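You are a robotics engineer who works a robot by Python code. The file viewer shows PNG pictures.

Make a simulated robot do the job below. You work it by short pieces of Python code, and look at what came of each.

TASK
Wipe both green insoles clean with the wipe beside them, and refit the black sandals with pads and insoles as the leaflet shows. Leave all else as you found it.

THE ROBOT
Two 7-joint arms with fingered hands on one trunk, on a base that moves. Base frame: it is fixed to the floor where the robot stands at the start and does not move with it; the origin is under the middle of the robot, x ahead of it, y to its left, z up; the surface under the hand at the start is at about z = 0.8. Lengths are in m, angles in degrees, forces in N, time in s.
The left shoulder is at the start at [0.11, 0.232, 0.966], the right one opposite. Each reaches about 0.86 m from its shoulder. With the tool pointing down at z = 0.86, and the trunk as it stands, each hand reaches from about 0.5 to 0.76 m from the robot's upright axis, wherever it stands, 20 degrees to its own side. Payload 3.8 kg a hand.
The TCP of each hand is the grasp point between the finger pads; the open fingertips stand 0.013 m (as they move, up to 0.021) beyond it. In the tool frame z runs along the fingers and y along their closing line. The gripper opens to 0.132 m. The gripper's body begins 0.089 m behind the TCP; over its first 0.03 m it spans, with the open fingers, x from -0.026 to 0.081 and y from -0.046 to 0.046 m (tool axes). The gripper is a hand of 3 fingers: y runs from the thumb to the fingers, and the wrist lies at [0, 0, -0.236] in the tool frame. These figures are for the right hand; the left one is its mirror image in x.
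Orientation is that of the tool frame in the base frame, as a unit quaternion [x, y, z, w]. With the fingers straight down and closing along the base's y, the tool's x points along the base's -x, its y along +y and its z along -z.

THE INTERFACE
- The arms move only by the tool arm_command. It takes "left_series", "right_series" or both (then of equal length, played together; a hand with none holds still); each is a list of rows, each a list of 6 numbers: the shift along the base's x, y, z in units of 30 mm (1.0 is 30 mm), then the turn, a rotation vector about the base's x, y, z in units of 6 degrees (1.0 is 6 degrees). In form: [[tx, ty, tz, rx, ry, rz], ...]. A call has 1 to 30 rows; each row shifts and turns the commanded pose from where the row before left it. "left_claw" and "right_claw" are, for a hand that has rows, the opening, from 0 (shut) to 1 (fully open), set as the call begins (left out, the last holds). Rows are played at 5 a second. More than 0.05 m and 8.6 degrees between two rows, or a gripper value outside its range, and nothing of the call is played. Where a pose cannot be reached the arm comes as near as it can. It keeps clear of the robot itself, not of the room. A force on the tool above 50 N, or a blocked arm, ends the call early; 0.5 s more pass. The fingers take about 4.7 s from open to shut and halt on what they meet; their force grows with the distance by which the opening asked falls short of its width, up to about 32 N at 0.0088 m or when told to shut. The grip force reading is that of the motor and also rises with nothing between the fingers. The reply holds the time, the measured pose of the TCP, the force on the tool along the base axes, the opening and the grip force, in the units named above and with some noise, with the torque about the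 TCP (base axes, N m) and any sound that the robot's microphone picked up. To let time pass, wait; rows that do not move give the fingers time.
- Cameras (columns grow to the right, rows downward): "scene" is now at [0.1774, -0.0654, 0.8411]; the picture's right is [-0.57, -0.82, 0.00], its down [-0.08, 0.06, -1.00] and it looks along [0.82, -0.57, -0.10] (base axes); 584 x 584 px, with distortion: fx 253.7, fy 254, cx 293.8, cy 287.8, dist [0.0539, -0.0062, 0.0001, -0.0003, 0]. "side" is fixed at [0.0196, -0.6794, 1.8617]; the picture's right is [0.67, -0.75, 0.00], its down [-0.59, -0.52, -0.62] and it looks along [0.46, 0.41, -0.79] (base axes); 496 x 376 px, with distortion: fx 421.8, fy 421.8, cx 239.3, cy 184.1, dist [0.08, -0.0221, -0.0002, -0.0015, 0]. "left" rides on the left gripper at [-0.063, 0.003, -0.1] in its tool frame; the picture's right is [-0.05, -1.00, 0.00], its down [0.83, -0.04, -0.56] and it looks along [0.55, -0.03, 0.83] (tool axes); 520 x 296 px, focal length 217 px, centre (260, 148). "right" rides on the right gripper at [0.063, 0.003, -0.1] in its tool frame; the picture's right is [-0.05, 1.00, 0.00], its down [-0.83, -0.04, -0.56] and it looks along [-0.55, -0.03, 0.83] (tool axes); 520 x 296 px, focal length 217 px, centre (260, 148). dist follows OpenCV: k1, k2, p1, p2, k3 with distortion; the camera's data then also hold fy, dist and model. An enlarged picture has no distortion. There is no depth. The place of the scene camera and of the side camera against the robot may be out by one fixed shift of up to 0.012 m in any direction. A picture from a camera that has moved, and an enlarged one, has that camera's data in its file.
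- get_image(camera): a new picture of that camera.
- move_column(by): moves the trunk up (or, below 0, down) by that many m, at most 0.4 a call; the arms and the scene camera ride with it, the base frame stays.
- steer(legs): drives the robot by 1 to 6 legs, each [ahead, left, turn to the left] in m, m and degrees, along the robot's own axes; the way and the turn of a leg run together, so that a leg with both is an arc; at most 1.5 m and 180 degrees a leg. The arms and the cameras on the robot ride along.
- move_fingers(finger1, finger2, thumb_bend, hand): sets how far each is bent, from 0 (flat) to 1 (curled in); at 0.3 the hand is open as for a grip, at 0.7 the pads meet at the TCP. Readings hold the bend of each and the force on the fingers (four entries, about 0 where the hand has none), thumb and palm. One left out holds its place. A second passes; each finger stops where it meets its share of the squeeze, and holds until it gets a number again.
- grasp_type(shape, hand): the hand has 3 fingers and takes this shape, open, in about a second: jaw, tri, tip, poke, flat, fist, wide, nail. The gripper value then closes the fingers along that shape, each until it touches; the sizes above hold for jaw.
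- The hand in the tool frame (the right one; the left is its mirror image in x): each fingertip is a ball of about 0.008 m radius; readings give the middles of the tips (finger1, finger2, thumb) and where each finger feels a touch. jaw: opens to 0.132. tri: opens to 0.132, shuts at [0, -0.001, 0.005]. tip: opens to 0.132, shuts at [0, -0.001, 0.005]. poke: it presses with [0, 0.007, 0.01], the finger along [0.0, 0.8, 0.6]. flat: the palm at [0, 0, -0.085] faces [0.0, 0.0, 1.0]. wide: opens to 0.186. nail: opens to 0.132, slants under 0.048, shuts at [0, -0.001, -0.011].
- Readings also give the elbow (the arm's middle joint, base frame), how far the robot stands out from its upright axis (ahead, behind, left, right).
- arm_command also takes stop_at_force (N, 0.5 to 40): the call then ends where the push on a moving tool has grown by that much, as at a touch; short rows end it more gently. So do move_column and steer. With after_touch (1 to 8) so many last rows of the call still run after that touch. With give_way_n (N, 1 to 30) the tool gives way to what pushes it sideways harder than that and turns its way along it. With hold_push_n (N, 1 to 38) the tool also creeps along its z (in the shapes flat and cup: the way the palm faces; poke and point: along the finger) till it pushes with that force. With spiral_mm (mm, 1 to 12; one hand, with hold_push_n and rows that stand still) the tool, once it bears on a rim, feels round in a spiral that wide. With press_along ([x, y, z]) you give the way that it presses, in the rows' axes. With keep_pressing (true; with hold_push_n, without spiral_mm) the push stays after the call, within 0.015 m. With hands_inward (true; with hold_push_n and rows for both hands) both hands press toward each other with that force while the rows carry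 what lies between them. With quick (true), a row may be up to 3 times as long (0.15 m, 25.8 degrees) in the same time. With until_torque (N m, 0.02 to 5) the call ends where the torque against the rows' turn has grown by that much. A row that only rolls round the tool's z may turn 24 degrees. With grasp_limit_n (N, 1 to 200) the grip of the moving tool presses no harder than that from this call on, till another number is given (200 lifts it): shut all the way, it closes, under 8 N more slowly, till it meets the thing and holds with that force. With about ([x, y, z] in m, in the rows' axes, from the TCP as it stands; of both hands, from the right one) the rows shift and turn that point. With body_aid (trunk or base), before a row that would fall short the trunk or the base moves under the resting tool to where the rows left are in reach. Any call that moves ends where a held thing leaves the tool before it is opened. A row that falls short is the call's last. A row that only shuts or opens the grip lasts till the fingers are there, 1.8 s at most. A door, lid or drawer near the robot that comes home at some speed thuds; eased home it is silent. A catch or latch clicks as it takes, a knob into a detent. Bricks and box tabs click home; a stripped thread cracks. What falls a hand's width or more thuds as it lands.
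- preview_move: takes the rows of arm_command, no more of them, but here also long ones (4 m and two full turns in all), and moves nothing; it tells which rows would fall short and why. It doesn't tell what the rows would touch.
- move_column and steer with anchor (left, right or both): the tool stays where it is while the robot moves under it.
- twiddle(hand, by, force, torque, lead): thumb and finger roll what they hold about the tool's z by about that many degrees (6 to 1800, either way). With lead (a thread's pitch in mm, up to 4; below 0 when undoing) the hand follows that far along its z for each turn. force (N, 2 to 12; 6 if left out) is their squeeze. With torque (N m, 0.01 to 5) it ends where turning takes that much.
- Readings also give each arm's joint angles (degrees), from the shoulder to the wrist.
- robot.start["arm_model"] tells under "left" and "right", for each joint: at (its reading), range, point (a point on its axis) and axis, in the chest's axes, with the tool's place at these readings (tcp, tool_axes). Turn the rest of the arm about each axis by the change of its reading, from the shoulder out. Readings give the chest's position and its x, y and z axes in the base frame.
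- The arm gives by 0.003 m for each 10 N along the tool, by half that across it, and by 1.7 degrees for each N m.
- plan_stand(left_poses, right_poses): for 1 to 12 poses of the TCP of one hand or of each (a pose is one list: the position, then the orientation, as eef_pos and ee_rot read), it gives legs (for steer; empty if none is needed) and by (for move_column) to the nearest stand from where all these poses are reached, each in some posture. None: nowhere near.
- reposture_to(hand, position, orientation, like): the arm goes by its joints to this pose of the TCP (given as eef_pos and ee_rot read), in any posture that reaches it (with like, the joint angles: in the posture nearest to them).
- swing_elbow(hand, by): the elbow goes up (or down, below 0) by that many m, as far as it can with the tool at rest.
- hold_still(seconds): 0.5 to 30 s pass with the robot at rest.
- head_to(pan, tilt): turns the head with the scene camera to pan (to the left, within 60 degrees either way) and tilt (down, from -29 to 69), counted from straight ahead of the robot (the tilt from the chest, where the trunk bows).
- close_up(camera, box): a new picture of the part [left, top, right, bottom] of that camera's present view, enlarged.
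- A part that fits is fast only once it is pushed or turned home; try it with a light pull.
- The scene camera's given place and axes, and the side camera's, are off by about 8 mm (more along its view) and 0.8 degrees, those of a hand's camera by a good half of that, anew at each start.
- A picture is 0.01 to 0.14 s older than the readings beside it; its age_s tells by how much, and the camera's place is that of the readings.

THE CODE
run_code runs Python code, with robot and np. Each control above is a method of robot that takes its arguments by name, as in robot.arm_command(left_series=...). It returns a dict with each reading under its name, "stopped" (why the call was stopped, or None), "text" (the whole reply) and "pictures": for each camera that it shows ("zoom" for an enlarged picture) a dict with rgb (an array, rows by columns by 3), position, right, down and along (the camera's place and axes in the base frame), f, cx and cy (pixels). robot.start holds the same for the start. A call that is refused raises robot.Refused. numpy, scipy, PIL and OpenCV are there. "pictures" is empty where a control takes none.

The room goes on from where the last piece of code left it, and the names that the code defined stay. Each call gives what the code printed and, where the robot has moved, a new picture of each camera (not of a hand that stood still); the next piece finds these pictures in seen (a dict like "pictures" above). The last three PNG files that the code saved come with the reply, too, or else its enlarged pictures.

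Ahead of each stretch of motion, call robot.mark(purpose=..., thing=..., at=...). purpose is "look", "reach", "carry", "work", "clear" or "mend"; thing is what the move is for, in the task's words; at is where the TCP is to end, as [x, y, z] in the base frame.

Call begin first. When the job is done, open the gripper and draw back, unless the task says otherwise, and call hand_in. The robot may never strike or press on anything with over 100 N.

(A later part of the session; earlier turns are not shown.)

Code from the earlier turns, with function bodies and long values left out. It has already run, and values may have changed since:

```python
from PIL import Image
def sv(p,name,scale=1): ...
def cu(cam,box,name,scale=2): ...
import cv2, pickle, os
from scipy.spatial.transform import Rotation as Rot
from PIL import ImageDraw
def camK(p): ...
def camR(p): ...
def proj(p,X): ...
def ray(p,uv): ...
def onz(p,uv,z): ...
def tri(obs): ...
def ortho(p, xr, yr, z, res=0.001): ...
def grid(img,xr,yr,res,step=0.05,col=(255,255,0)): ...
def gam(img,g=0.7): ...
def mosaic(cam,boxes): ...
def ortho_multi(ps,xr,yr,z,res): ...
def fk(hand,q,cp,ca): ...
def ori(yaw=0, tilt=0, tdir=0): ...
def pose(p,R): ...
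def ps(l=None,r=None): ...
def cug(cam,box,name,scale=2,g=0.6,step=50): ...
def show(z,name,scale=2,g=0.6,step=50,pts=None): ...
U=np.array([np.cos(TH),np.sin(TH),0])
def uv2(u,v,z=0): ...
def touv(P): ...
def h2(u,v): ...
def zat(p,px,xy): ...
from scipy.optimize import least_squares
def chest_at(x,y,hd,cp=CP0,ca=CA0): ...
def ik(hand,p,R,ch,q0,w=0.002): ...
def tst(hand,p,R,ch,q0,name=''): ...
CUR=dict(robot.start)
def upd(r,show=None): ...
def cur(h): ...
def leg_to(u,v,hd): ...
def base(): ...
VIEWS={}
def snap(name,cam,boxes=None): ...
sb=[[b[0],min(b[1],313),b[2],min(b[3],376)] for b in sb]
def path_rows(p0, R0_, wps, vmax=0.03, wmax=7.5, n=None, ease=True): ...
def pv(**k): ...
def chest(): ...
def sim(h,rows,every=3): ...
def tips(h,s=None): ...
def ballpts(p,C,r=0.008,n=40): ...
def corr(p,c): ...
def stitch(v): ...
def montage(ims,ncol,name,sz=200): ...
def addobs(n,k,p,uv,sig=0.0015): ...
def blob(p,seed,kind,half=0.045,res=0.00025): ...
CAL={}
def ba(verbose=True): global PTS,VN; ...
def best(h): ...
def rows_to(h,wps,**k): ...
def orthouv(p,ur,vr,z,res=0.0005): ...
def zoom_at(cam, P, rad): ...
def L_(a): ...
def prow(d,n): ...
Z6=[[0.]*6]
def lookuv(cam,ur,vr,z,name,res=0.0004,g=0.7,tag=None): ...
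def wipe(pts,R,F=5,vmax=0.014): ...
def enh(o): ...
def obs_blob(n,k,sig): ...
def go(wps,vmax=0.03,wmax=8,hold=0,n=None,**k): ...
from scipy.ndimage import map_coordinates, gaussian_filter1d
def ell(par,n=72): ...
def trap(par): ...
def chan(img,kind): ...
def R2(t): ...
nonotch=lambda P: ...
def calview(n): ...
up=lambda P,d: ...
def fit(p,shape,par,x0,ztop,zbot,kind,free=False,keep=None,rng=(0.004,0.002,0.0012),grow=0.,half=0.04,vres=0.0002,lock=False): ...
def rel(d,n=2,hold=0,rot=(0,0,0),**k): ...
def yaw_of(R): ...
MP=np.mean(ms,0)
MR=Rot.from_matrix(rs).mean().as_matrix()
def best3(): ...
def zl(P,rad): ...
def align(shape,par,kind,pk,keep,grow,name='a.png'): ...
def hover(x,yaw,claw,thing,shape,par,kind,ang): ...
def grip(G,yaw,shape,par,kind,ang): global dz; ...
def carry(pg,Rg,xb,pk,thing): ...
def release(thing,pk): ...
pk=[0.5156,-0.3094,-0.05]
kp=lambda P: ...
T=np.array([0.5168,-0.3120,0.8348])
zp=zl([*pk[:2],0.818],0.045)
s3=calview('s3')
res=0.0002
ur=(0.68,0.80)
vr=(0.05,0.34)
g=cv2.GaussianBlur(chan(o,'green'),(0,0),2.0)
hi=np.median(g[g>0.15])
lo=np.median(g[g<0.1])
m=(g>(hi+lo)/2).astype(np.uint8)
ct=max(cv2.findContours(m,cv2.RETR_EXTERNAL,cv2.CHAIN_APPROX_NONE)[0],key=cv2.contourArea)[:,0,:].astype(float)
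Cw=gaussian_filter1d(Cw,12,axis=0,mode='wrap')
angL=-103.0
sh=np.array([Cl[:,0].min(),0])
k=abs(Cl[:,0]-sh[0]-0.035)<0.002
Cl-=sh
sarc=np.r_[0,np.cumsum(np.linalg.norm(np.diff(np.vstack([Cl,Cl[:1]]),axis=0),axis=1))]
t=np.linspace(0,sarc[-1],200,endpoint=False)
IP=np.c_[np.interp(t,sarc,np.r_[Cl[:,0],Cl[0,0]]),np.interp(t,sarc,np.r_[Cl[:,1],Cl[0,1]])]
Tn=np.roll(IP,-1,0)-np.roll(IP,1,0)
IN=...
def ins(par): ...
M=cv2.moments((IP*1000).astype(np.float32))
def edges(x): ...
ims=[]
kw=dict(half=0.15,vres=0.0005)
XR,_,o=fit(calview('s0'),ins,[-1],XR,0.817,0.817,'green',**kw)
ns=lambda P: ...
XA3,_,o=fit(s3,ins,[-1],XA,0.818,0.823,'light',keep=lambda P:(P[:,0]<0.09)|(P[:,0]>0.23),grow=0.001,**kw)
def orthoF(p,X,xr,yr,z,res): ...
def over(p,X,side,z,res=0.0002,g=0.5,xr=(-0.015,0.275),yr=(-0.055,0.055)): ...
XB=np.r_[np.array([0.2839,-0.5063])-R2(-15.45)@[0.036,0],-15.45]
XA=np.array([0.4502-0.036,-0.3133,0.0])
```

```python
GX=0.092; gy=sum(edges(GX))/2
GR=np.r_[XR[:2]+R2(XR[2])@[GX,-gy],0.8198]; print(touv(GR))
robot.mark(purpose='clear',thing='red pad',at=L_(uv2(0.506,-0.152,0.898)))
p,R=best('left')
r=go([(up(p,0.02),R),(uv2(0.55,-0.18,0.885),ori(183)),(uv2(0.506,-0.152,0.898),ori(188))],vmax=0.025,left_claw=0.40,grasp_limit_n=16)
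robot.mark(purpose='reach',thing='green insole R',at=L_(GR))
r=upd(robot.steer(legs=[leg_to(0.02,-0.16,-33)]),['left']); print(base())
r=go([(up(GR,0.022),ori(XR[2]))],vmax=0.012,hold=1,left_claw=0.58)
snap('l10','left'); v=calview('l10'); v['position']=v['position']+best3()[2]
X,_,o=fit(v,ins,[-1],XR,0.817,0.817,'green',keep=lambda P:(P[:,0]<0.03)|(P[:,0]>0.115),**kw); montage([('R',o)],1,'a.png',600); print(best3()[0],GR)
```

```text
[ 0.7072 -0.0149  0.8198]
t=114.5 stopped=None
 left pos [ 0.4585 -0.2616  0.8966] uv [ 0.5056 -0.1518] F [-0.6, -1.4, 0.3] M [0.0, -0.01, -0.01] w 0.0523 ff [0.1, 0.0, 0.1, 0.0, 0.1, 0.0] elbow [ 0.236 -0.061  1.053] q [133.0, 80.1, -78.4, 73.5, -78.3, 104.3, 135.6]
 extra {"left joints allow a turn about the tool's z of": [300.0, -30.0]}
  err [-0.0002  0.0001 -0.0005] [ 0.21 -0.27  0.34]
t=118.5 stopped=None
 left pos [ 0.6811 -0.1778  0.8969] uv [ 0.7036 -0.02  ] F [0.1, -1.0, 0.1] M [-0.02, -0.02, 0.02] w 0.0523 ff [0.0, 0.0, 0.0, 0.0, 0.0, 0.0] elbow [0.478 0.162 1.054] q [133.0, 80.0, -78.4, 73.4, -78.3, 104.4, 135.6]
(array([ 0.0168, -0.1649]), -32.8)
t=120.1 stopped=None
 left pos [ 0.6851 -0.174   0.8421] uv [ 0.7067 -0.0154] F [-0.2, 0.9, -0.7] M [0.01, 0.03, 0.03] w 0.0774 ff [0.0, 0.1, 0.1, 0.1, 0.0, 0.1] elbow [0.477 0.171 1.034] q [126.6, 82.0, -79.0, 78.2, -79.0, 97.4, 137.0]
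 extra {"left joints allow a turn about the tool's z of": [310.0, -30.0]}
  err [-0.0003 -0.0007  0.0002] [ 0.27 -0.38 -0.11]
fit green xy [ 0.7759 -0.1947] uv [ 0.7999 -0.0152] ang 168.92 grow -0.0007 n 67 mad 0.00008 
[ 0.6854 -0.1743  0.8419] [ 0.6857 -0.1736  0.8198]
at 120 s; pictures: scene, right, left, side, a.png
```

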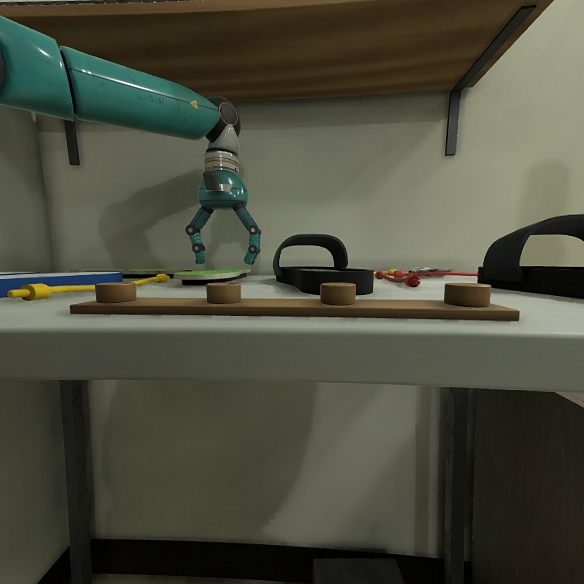

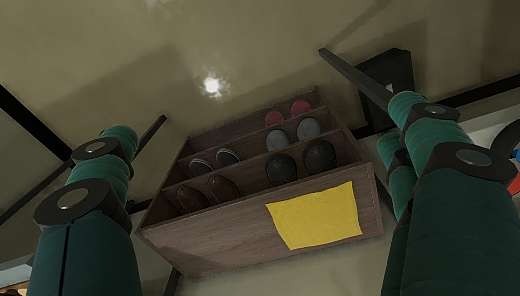

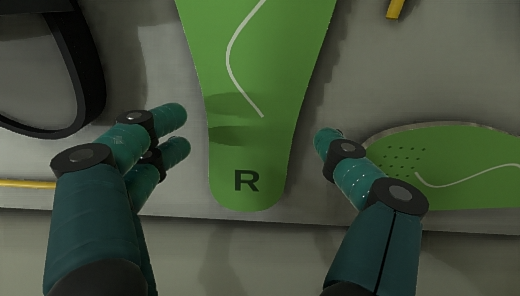

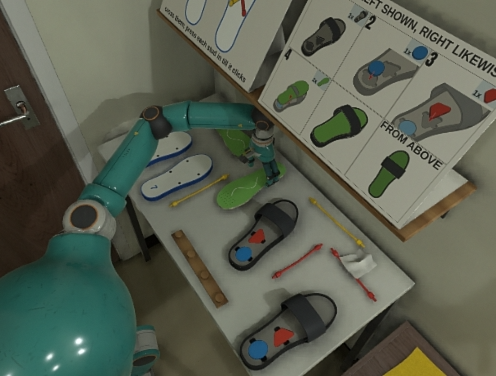

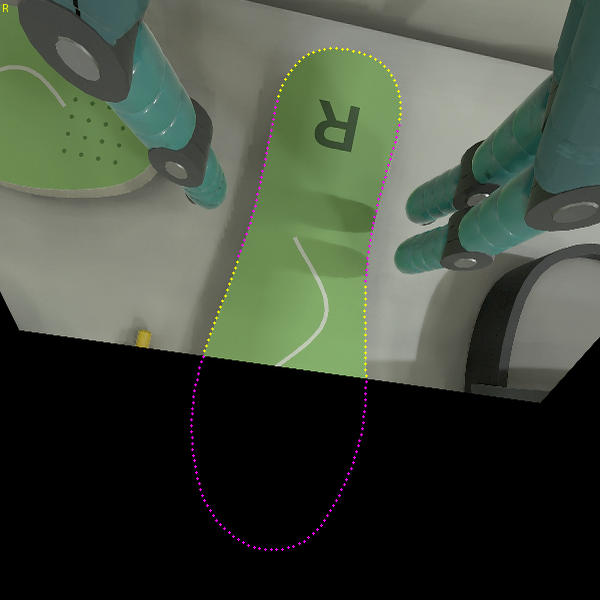

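```python
G=np.array([0.6858,-0.1746,0.8194])
r=go([(G,ori(169.8))],vmax=0.01)
cug('scene',[175,205,273,303],'a.png',1)
r=upd(robot.arm_command(left_series=Z6,left_claw=0,grasp_limit_n=16),['left']); print(CUR['left_fingertips'])
cug('scene',[165,205,263,303],'b.png',2)
pg,Rg,_=best3()
snap('l11','left'); v=calview('l11'); v['position']=v['position']+best3()[2]
XG,_,o=fit(v,ins,[-1],XR,0.817,0.817,'green',keep=lambda P:(P[:,0]<0.05)|(P[:,0]>0.115),**kw); print(pg,yaw_of(Rg))
zq=zoom_at('side',[uv2(u,vv,0.817) for u in (0.53,0.81) for vv in (-0.08,0.04)],0)
XS,_,o2=fit(zq,ins,[-1],XR,0.817,0.817,'green',keep=lambda P:(P[:,0]<0.05)|(P[:,0]>0.125),**kw)
montage([('R',o),('R',o2)],2,'c.png',500)
```

```text
t=121.2 stopped=None
 left pos [ 0.6848 -0.1718  0.8188] uv [ 0.7059 -0.0134] F [0.7, 0.9, 0.3] M [-0.03, -0.02, 0.0] w 0.0774 ff [0.1, 0.0, 0.0, 0.0, 0.0, 0.0] elbow [0.477 0.174 1.023] q [123.8, 82.3, -79.2, 78.7, -78.8, 94.6, 137.6]
 extra {"left joints allow a turn about the tool's z of": [310.0, -30.0]}
  err [ 0.0003  0.0023 -0.0008] [-0.18  0.23 -0.01]
t=122.9 stopped=None
 left pos [ 0.6849 -0.1718  0.8192] uv [ 0.706  -0.0133] F [0.5, 0.9, 0.4] M [0.01, 0.03, -0.01] w 0.0565 ff [7.3, 7.5, 0.0, 0.0, 14.9, 0.0] elbow [0.48  0.177 1.026] q [123.9, 82.3, -79.2, 78.7, -78.7, 94.6, 137.5]
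 extra {'left_mean force': [-0.04, -0.38, -0.11], 'left_touch': [[-0.0127, 0.0309, 0.0053], [0.0123, 0.0304, 0.0051], [-0.001, -0.0308, 0.0035]], 'right_mean force': [-0.11, 0.01, 0.06], "left joints allow a turn about the tool's z of": [310.0, -30.0]}
[[-0.0117, 0.0368, 0.0051], [0.012, 0.0354, 0.0049], [0.0005, -0.0367, 0.0042]]
fit green xy [ 0.7766 -0.1913] uv [ 0.7997 -0.0117] ang 169.61 grow -0.0007 n 78 mad 0.00013 
[ 0.686  -0.1727  0.8189] 169.64441529586227
fit green xy [ 0.7754 -0.1905] uv [ 0.7984 -0.0112] ang 169.58 grow 0.0004 n 132 mad 0.00014
at 123 s; pictures: scene, left, side, a.png, b.png, c.png
```

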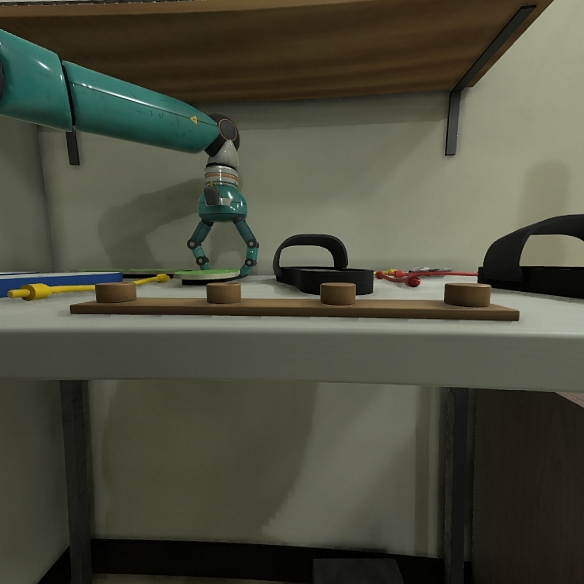

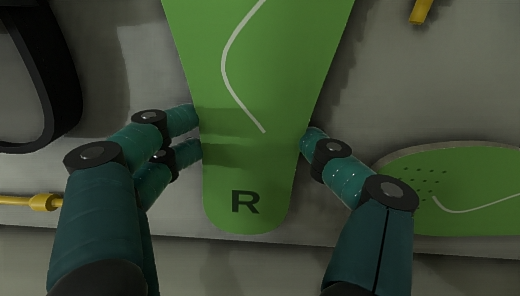

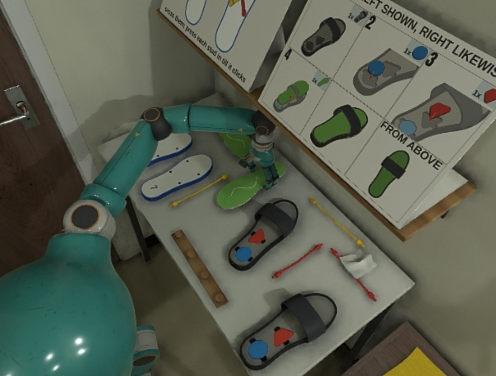

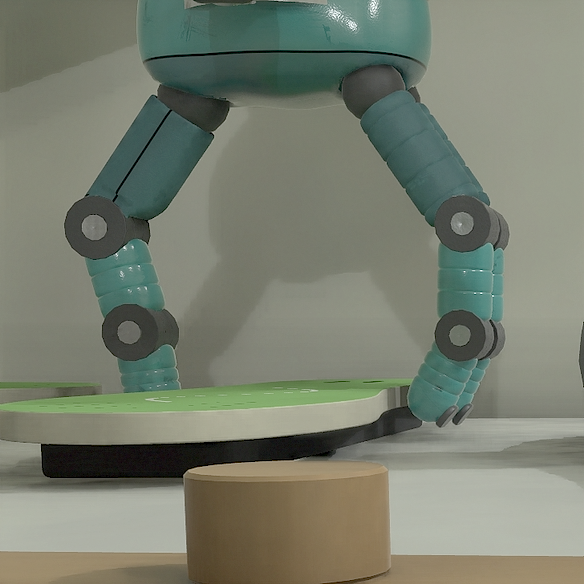

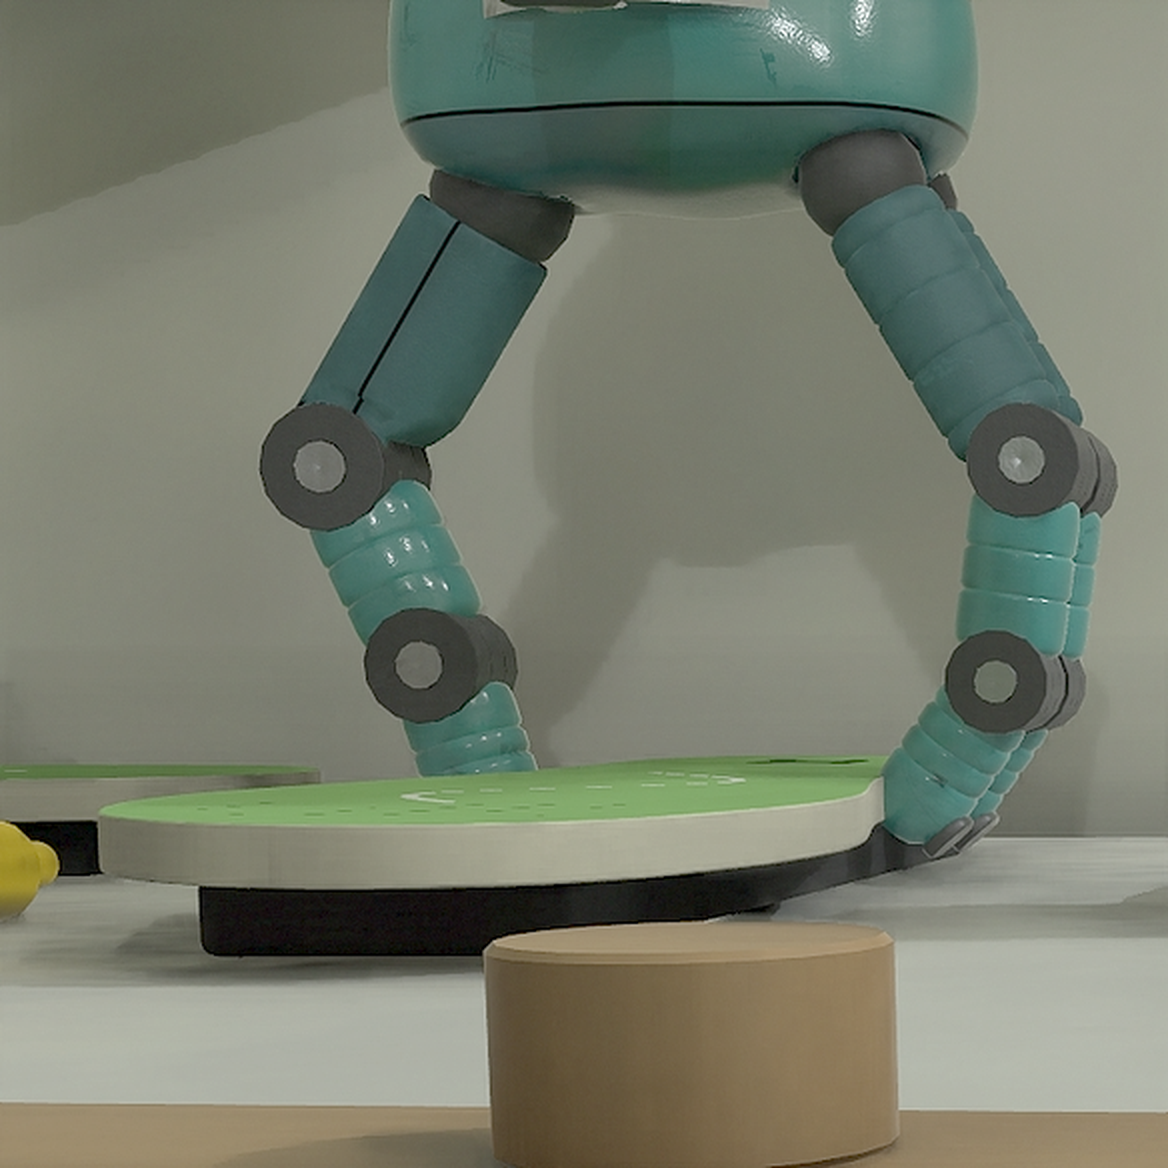

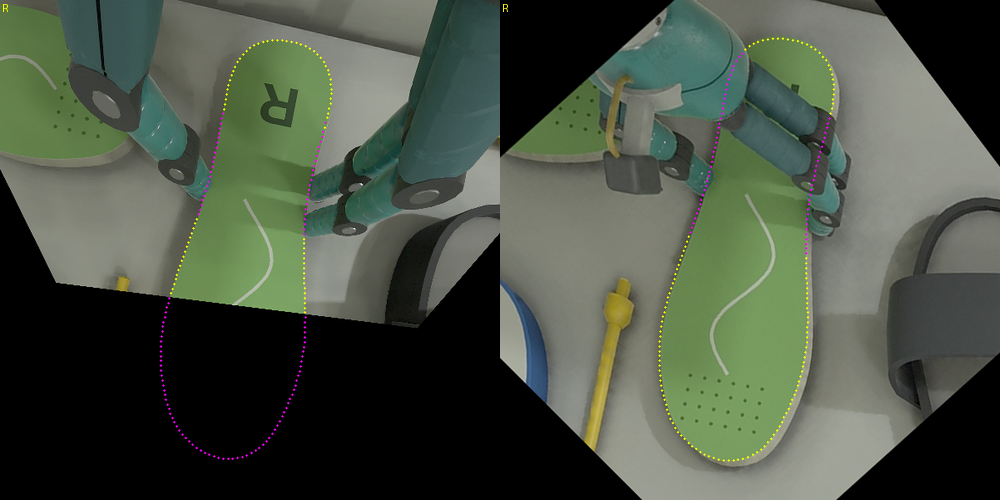

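```python
def setgrip(XG,pg,Rg):
    global TI
    Ri=Rot.from_euler('z',XG[2],degrees=True).as_matrix(); TI=(Rg.T@(np.r_[XG[:2],0.817]-pg),Rg.T@Ri)
def ins_world(p,R,side,depth=0):
    P=np.c_[ins([side])[0],np.full(len(IP),-depth)]; return (P@TI[1].T+TI[0])@R.T+p
def tcp_for(X,dx,z,pitch):
    # tool pose that puts the insole dx along the sandal from its seat, TCP at height z, toe down by pitch
    Ri=Rot.from_euler('z',X[2],degrees=True).as_matrix()@Rot.from_euler('y',pitch,degrees=True).as_matrix(); R=Ri@TI[1].T
    g=-TI[1].T@TI[0]; xy=X[:2]+R2(X[2])@(g[:2]+[dx,0]); return np.r_[xy,z],R
def strapgap(rows,side,sandals):
    p,R=best('left'); out=[]
    for w in rows:
        p=p+np.array(w[:3])*.03; R=Rot.from_rotvec(np.radians(np.array(w[3:])*6)).as_matrix()@R; W=ins_world(p,R,side); ds=[]
        for X in sandals:
            q=(W[:,:2]-X[:2])@R2(X[2]); d=np.linalg.norm(np.maximum(abs(q-[0.167,0])-[0.034,0.058],0),axis=1); ds.append(d.min())
        T=touv(W); out.append((round(min(ds),3),round(T[:,0].min(),2),round(T[:,0].max(),2),round(T[:,1].max(),2),round(W[:,2].min(),3)))
    return np.array(out)
setgrip((XG+XS)/2,pg,Rg); print(TI)
XA=np.array([0.4145,-0.3133,0.0])
robot.mark(purpose='carry',thing='green insole R',at=L_(tcp_for(XA,0,0.838,3)[0]))
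r=go([(up(pg,0.02),Rg),(up(pg,0.04)-U*0.01,Rg)],vmax=0.014)
cug('scene',[155,185,273,303],'a.png',2)
wps=[(uv2(0.61,-0.012,0.868),ori(140)),(uv2(0.52,-0.04,0.868),ori(95)),(uv2(0.445,-0.13,0.866),ori(45)),tcp_for(XA,-0.142,0.856,0)]
rows=rows_to('left',wps); print(len(rows)); pv(left=rows); sim('left',rows,4); print(strapgap(rows,-1,[XA,XB]))
```

```text
(array([0.0918, 0.0017, 0.0016]), array([[-1.    , -0.0008, -0.0038],
       [-0.0008,  1.    ,  0.0053],
       [ 0.0038,  0.0053, -1.    ]]))
t=124.4 stopped=None
 left pos [ 0.6774 -0.1722  0.8578] uv [ 0.6988 -0.0154] F [-0.1, -0.4, -0.3] M [0.01, -0.04, 0.01] w 0.0565 ff [8.1, 7.4, 0.0, 0.0, 15.4, 0.0] elbow [0.477 0.177 1.039] q [127.6, 82.8, -77.4, 79.0, -78.1, 99.8, 138.8]
 extra {'left_touch': [[-0.0123, 0.0313, 0.0054], [0.0121, 0.0301, 0.0052], [-0.0009, -0.0311, 0.0036]], "left joints allow a turn about the tool's z of": [310.0, -30.0]}
  err [ 0.0012 -0.0021 -0.0005] [-0.02 -0.09  0.13]
24
every row is in reach
left fingertips at the last pose, as now bent (base frame): [[0.375, -0.278, 0.852], [0.351, -0.278, 0.852], [0.363, -0.351, 0.853]]
0 [ 0.687 -0.015  0.859] [127.  85. -77.  83. -77. 100. 137.] err 0.0000 elbow [0.47  0.184 1.039] wrist [ 0.687 -0.014  1.095]
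4 [ 0.602 -0.014  0.867] [128.  94. -74. 105. -73. 100. 120.] err 0.0000 elbow [0.436 0.228 1.045] wrist [ 0.602 -0.014  1.104]
8 [ 0.543 -0.032  0.867] [128.  97. -71. 117. -69.  99. 102.] err 0.0000 elbow [0.426 0.237 1.048] wrist [ 0.543 -0.032  1.104]
12 [ 0.493 -0.072  0.867] [129.  92. -68. 126. -66.  98.  85.] err 0.0000 elbow [0.442 0.218 1.051] wrist [ 0.493 -0.072  1.103]
16 [ 0.449 -0.125  0.865] [131.  82. -66. 130. -65.  97.  71.] err 0.0000 elbow [0.474 0.169 1.053] wrist [ 0.449 -0.125  1.102]
20 [ 0.433 -0.186  0.859] [131.  68. -65. 125. -68.  97.  50.] err 0.0000 elbow [0.504 0.099 1.047] wrist [ 0.434 -0.187  1.096]
23 [ 0.426 -0.225  0.855] [131.  60. -65. 121. -70.  98.  36.] err 0.0000 elbow [0.514 0.055 1.041] wrist [ 0.425 -0.226  1.092]
[[ 0.062  0.52   0.78   0.03   0.857]
 [ 0.066  0.5    0.76   0.04   0.86 ]
 [ 0.057  0.48   0.73   0.06   0.862]
 [ 0.043  0.47   0.71   0.07   0.864]
 [ 0.031  0.45   0.69   0.08   0.865]
 [ 0.024  0.45   0.67   0.09   0.865]
 [ 0.018  0.45   0.65   0.1    0.865]
 [ 0.014  0.44   0.63   0.11   0.865]
 [ 0.013  0.44   0.6    0.11   0.865]
 [ 0.02   0.44   0.58   0.11   0.865]
 [ 0.033  0.44   0.56   0.11   0.865]
 [ 0.049  0.45   0.54   0.1    0.865]
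 [ 0.067  0.45   0.54   0.09   0.865]
 [ 0.083  0.44   0.54   0.08   0.864]
 [ 0.09   0.42   0.54   0.06   0.864]
 [ 0.089  0.4    0.54   0.04   0.864]
 [ 0.082  0.39   0.54   0.02   0.863]
 [ 0.068  0.37   0.55   0.     0.862]
 [ 0.049  0.36   0.56  -0.03   0.861]
 [ 0.031  0.36   0.57  -0.05   0.859]
 [ 0.016  0.35   0.58  -0.08   0.858]
 [ 0.014  0.34   0.58  -0.11   0.856]
 [ 0.017  0.34   0.58  -0.14   0.855]
 [ 0.02   0.33   0.58  -0.16   0.854]]
at 124 s; pictures: scene, left, side, a.png
```

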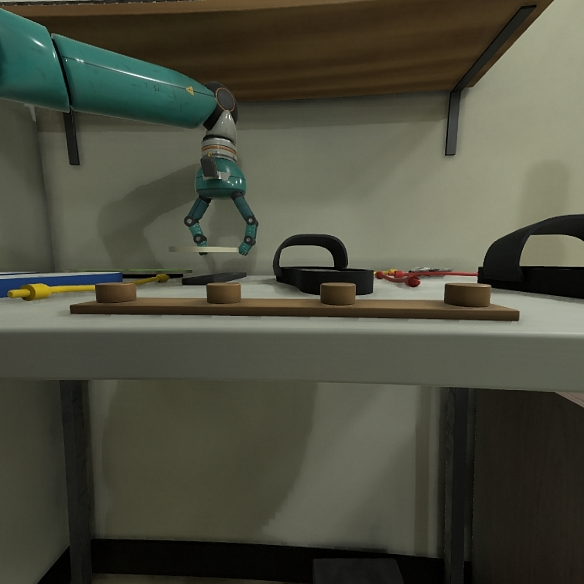

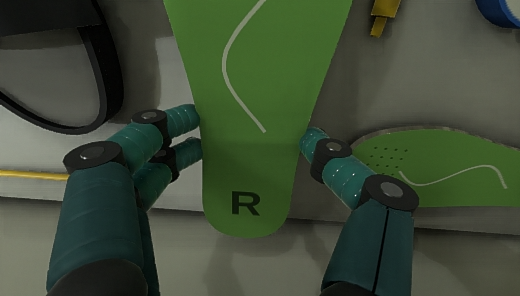

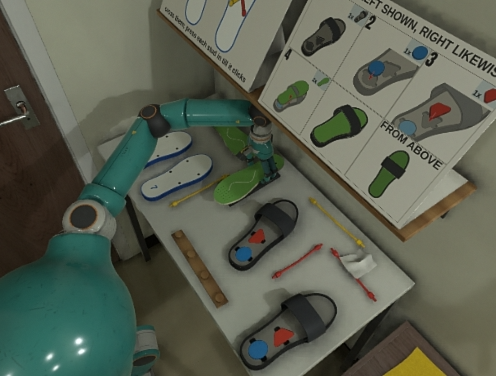

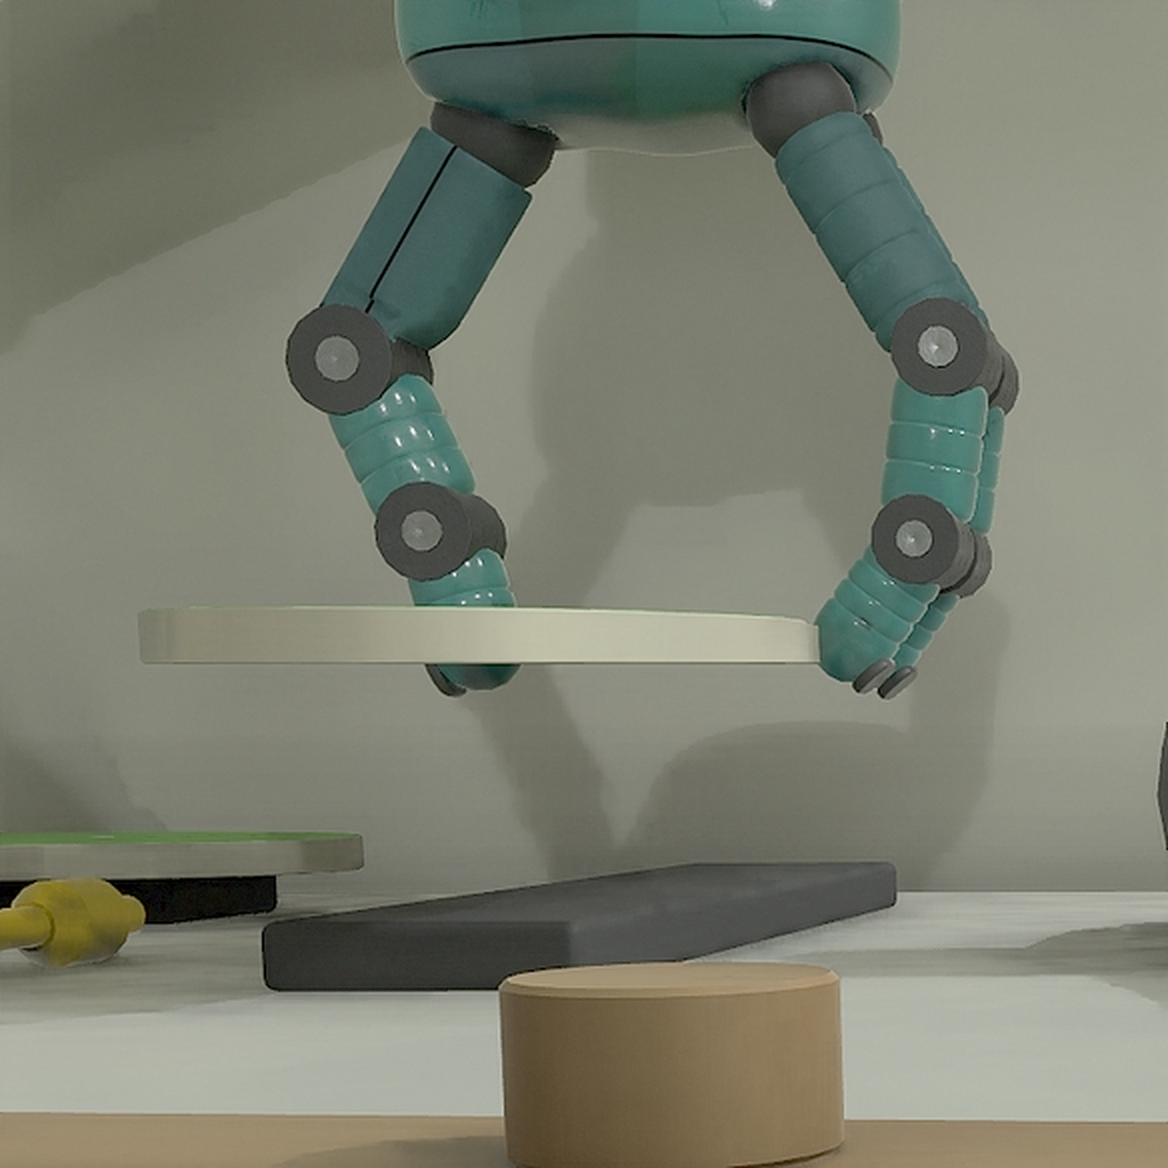

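```python
def edgepts(p,W,Nw,kind='green',rg=0.004):
    ch=chan(p['rgb'],kind); s=np.arange(-rg,rg,0.0001); Q=W[:,None,:]+Nw[:,None,:]*s[None,:,None]; uv=proj(p,Q.reshape(-1,3))
    val=map_coordinates(ch,[uv[:,1],uv[:,0]],order=1,cval=np.nan).reshape(len(W),-1); k=~np.isnan(val).any(1)&(((W-p['position'])@p['along'])>0.02); val=np.nan_to_num(val)
    g=-gaussian_filter1d(val,3,axis=1,order=1); j=g.argmax(1); k&=(val[:,:5].mean(1)>0.13)&(val[:,-5:].mean(1)<0.1)
    return uv.reshape(len(W),-1,2)[np.arange(len(W)),j],k
def inhand(side,tag='tmp',take=True,ref=None):
    # pose of the insole in the tool frame from the hand camera
    if take: snap(tag,'left')
    b=corr(stitch(VIEWS[tag]),CAL['left']); full=VIEWS[tag]['full']; R=Rot.from_matrix(camR(full).T@MR.T).as_matrix(); p=full['position']-R@MP
    P,N=ins([side]); P3=np.c_[P,np.zeros(len(P))]; N3=np.c_[N,np.zeros(len(P))]; g=-TI0[1].T@TI0[0]; g[2]=-0.003; x=np.zeros(7); x[6]=-0.0007
    def pose_(x):
        Rd=Rot.from_rotvec(x[3:6]).as_matrix(); return TI0[0]+TI0[1]@(g+x[:3]-Rd@g),TI0[1]@Rd
    for rg in (0.008,0.003,0.002):
        t,Ri=pose_(x); W=((P3+N3*x[6])@Ri.T+t)@R.T+p; uv,k=edgepts(b,W,N3@Ri.T@R.T,rg=rg); k&=(abs(P[:,0]-g[0])>0.032); D=ray(b,uv[k])
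        def f(x):
            t,Ri=pose_(x); o=Ri.T@(R.T@(b['position']-p)-t); d=D@R@Ri; E=o+d*(-o[2]/d[:,2])[:,None]
            return np.r_[(((E-P3[k])*N3[k]).sum(1)-x[6])/0.0002,(x[:3]-(0 if ref is None else ref[:3]))/0.0003,(x[3]-(0 if ref is None else ref[3]))/0.005,0 if ref is None else (x[6]-ref[6])/0.00005]
        so=least_squares(f,x,loss='soft_l1',x_scale=0.001); x=so.x
    print('inhand d',x[:3].round(4),'rot',np.degrees(x[3:6]).round(2),'grow %.4f'%x[6],k.sum(),np.median(abs(so.fun)).round(2))
    return x,pose_(x-(0 if ref is None else ref))
TI0=TI; ref,_=inhand(-1,'l11',False); x,TI=inhand(-1,ref=ref)
wps=[(uv2(0.61,-0.012,0.868),ori(150)),(uv2(0.52,-0.04,0.868),ori(100)),(uv2(0.44,-0.13,0.864),ori(48)),tcp_for(XA,-0.142,0.851,1.5)]
r=go(wps,hold=1)
x,TI=inhand(-1,ref=ref)
def insole_vs(X,side):
    p,R,_=best3(); W=ins_world(p,R,side); Ri=R@TI[1]; o=R@TI[0]+p; toe=o+Ri@[0.255,0,0]
    print('heel',((o[:2]-X[:2])@R2(X[2])).round(4),o[2].round(4),'toe',((toe[:2]-X[:2])@R2(X[2])-[0.255,0]).round(4),toe[2].round(4),'ypr',Rot.from_matrix(Ri).as_euler('ZYX',degrees=True).round(2)); return W
W=insole_vs(XA,-1)
zq=zoom_at('side',np.vstack([W,np.r_[XA[:2]+[0.27,0],0.82]]),0.02); show(zq,'a.png',2,0.6,pts=proj(zq,W))
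cug('scene',[230,170,440,320],'b.png',1.5)
```

```text
inhand d [ 0.001   0.0006 -0.0004] rot [-0.69  0.79 -0.1 ] grow -0.0001 80 0.09
inhand d [ 0.0012  0.0003 -0.0004] rot [-0.78  2.73  0.02] grow -0.0001 80 0.14
t=129.5 stopped=None
 left pos [ 0.3641 -0.3145  0.8505] uv [ 0.4255 -0.2245] F [-0.3, 0.1, -0.3] M [0.01, 0.01, 0.01] w 0.0565 ff [7.9, 7.5, 0.0, 0.0, 15.3, 0.0] elbow [0.515 0.053 1.044] q [131.0, 59.8, -66.4, 121.5, -70.8, 97.6, 36.2]
 extra {'left_touch': [[-0.0125, 0.031, 0.0051], [0.0126, 0.0301, 0.005], [-0.0006, -0.0308, 0.0045]], "left joints allow a turn about the tool's z of": [210.0, -140.0]}
  err [-0.0003  0.0004 -0.0001] [ 0.14 -0.02  0.07]
inhand d [ 0.0012  0.0004 -0.0003] rot [-0.41  2.81 -0.06] grow -0.0001 78 0.35
heel [-0.1422  0.0005] 0.852 toe [-0.1423  0.0004] 0.8451 ypr [-0.01  1.54  0.51]
at 129 s; pictures: scene, left, side, a.png, b.png
```

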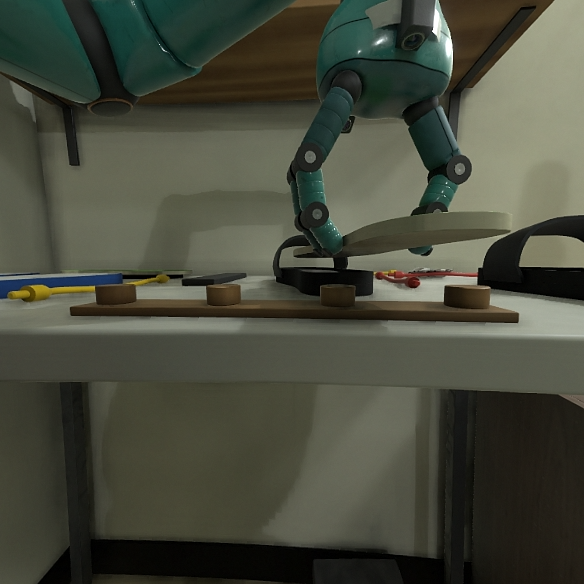

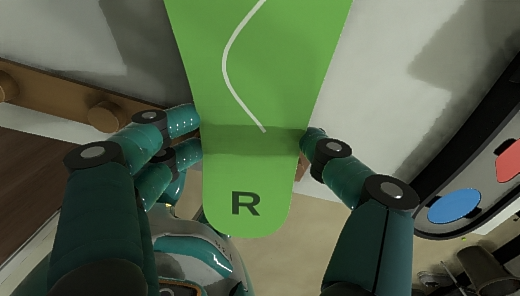

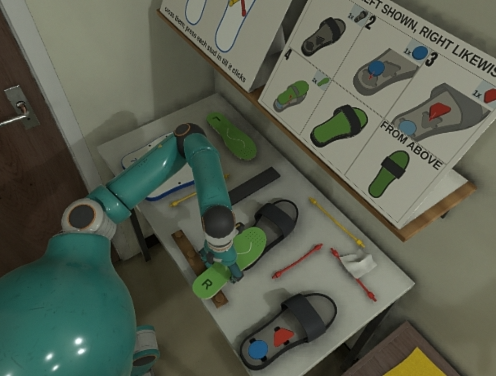

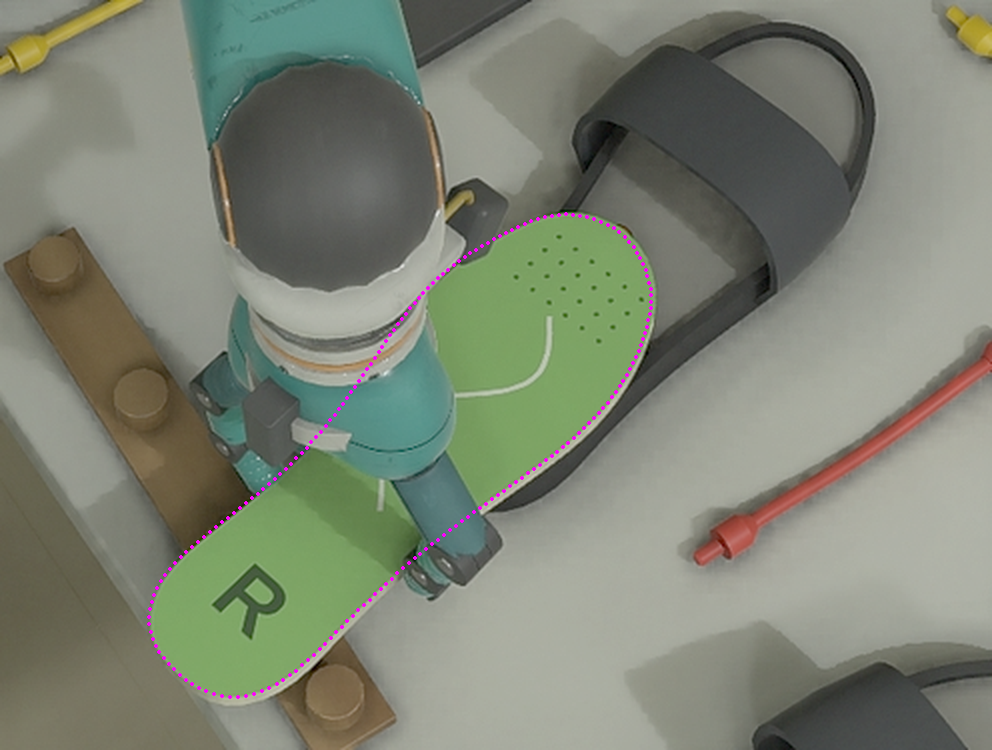

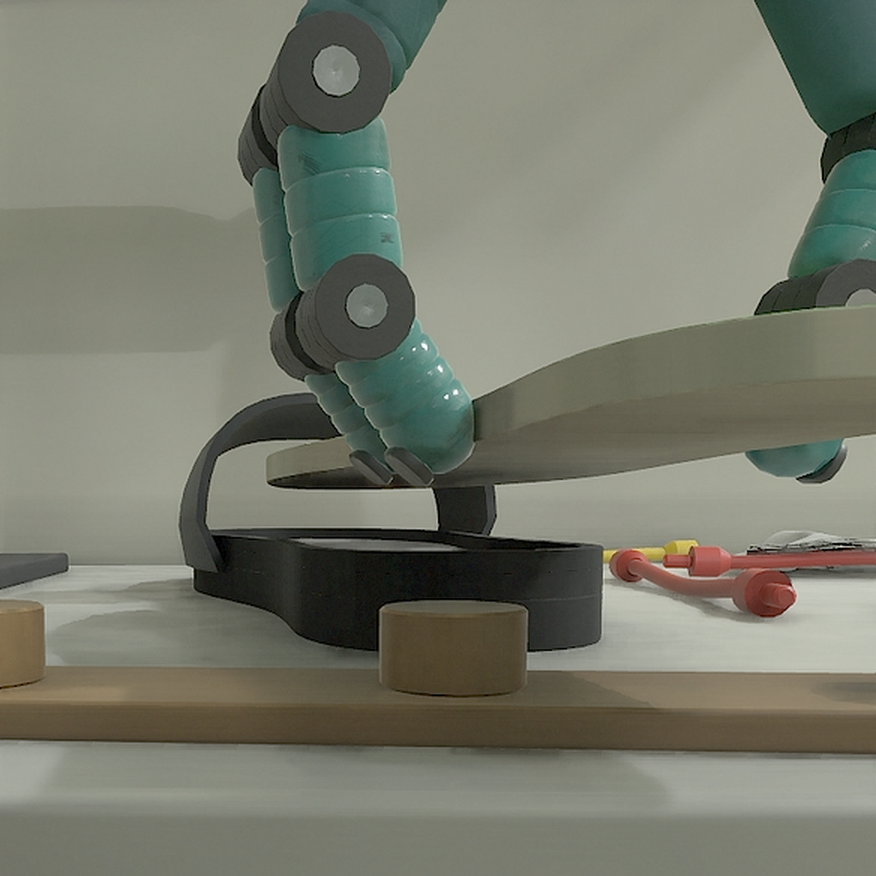

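```python
r=go([tcp_for(XA,-0.11,0.8435,1.5),tcp_for(XA,0,0.842,1.8)],vmax=0.016,hold=1)
def check(X,side,pre=''):
    W=insole_vs(X,side)
    zq=zoom_at('side',W,0.02); 
    zt_=zoom_at('side',np.r_[X[:2]+R2(X[2])@[0.225,0],0.825],0.06); zh_=zoom_at('side',np.r_[X[:2]+R2(X[2])@[0.04,0],0.825],0.06)
    def tile(p,xr,z,name):
        o=over(p,X,side,z,0.00015,0.55,xr,(-0.055,0.055)); im=Image.fromarray(o); ImageDraw.Draw(im).text((3,3),name,fill=(255,255,0)); return np.array(im)
    ztoe=W[IP[:,0]>0.225,2].mean(); zheel=W[IP[:,0]<0.04,2].mean()
    Image.fromarray(np.hstack([tile(zh_,(-0.012,0.05),0.823,'rim'),tile(zh_,(-0.012,0.05),zheel,'insole'),tile(zt_,(0.205,0.267),0.823,'rim'),tile(zt_,(0.205,0.267),ztoe,'insole')])).save('a.png')
x,TI=inhand(-1,ref=ref); check(XA,-1)
cug('scene',[265,200,385,320],'b.png',2)
```

```text
t=131.9 stopped=None
 left pos [ 0.5063 -0.3136  0.8432] uv [ 0.5639 -0.1917] F [0.1, -0.6, 0.3] M [-0.03, 0.06, 0.01] w 0.0565 ff [7.9, 7.4, 0.0, 0.0, 15.2, 0.0] elbow [0.514 0.095 1.022] q [124.5, 66.8, -66.5, 102.6, -78.7, 100.3, 8.6]
 extra {'left_touch': [[-0.0114, 0.0314, 0.0051], [0.0113, 0.03, 0.0047], [-0.0011, -0.031, 0.0045]], "left joints allow a turn about the tool's z of": [180.0, -160.0]}
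  err [0.0005 0.0014 0.0015] [-0.16 -0.3   0.03]
inhand d [ 0.0013  0.0004 -0.0003] rot [-0.69  2.6   0.05] grow -0.0001 60 0.4
heel [0.0008 0.0012] 0.8436 toe [0.0008 0.0018] 0.838 ypr [ 0.13  1.26 -0.47]
at 132 s; pictures: scene, left, side, a.png, b.png
```

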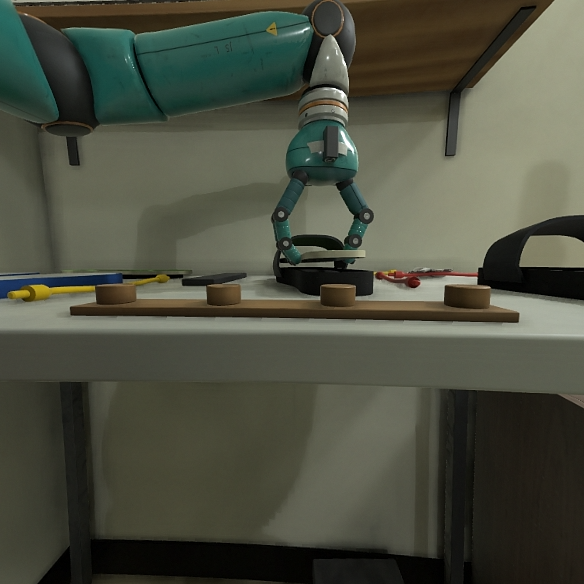

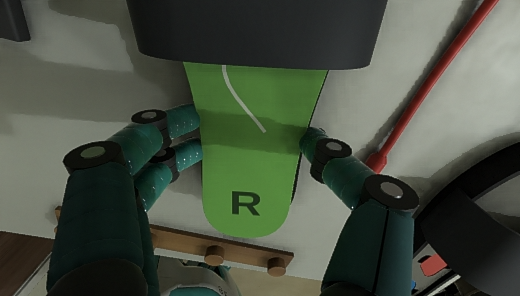

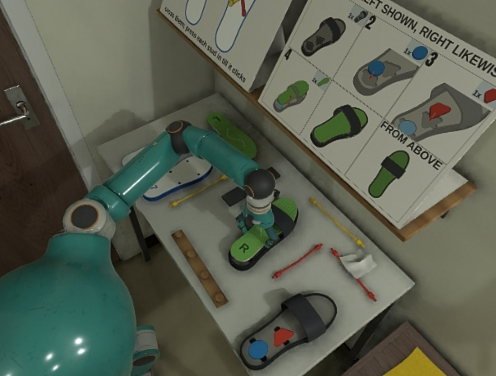

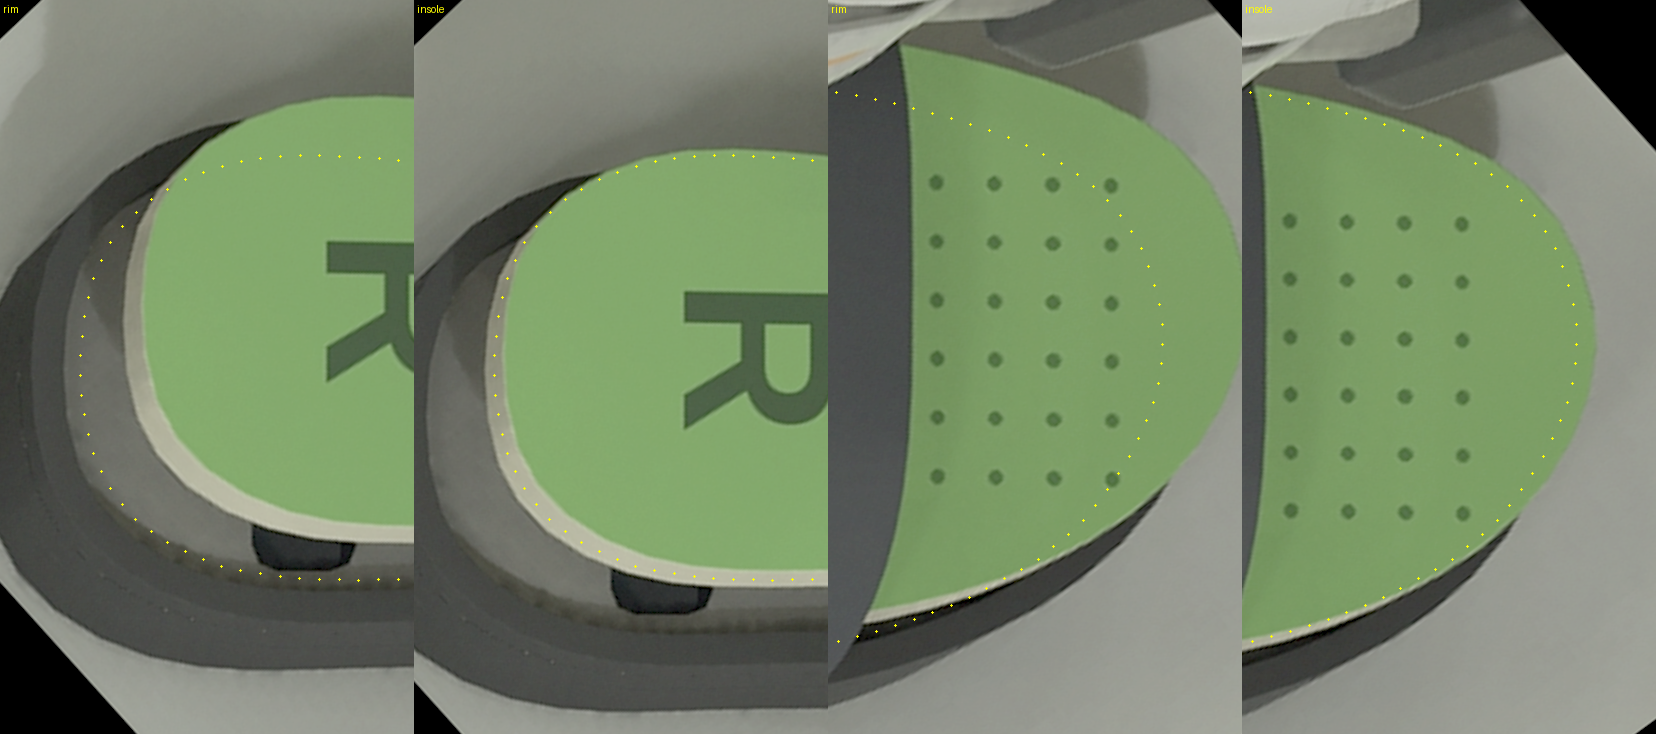

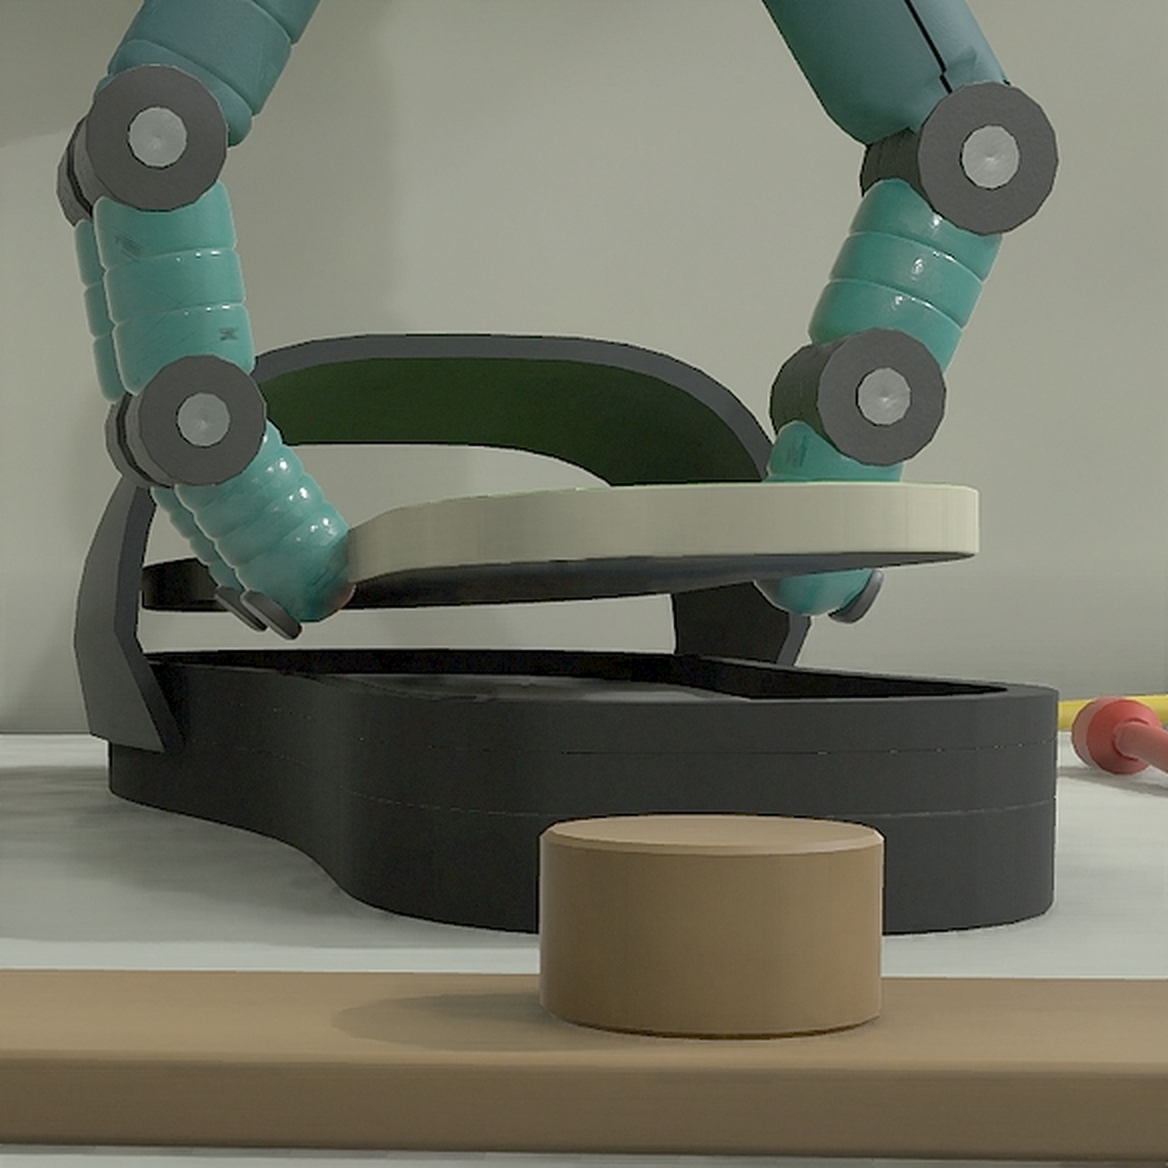

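```python
r=rel([-0.0014,-0.0009,-0.0042],3,2,rot=(0.2,2.2,0))
x,TI=inhand(-1,ref=ref); check(XA,-1)
cug('scene',[265,200,385,320],'b.png',2)
```

```text
t=133.0 stopped=None
 left pos [ 0.5056 -0.3142  0.838 ] uv [ 0.5633 -0.1924] F [-0.2, -0.4, -0.7] M [-0.01, 0.01, 0.02] w 0.0565 ff [8.8, 6.9, 0.0, 0.1, 15.2, 0.1] elbow [0.513 0.096 1.016] q [123.8, 66.3, -66.5, 101.3, -77.5, 100.2, 7.9]
 extra {'left_mean force': [-0.25, 0.19, -0.49], 'left_touch': [[-0.0128, 0.0306, 0.0033], [0.0118, 0.0297, 0.0052], [-0.0007, -0.0319, 0.0041]], 'right_mean force': [-0.09, -0.15, -0.36], "left joints allow a turn about the tool's z of": [180.0, -170.0]}
inhand d [ 0.0012  0.0001 -0.0002] rot [-0.48  2.02  0.21] grow -0.0001 59 0.57
heel [-0.0007 -0.0005] 0.8407 toe [-0.0009  0.0006] 0.8287 ypr [0.25 2.69 0.16]
at 133 s; pictures: scene, left, side, a.png, b.png
```

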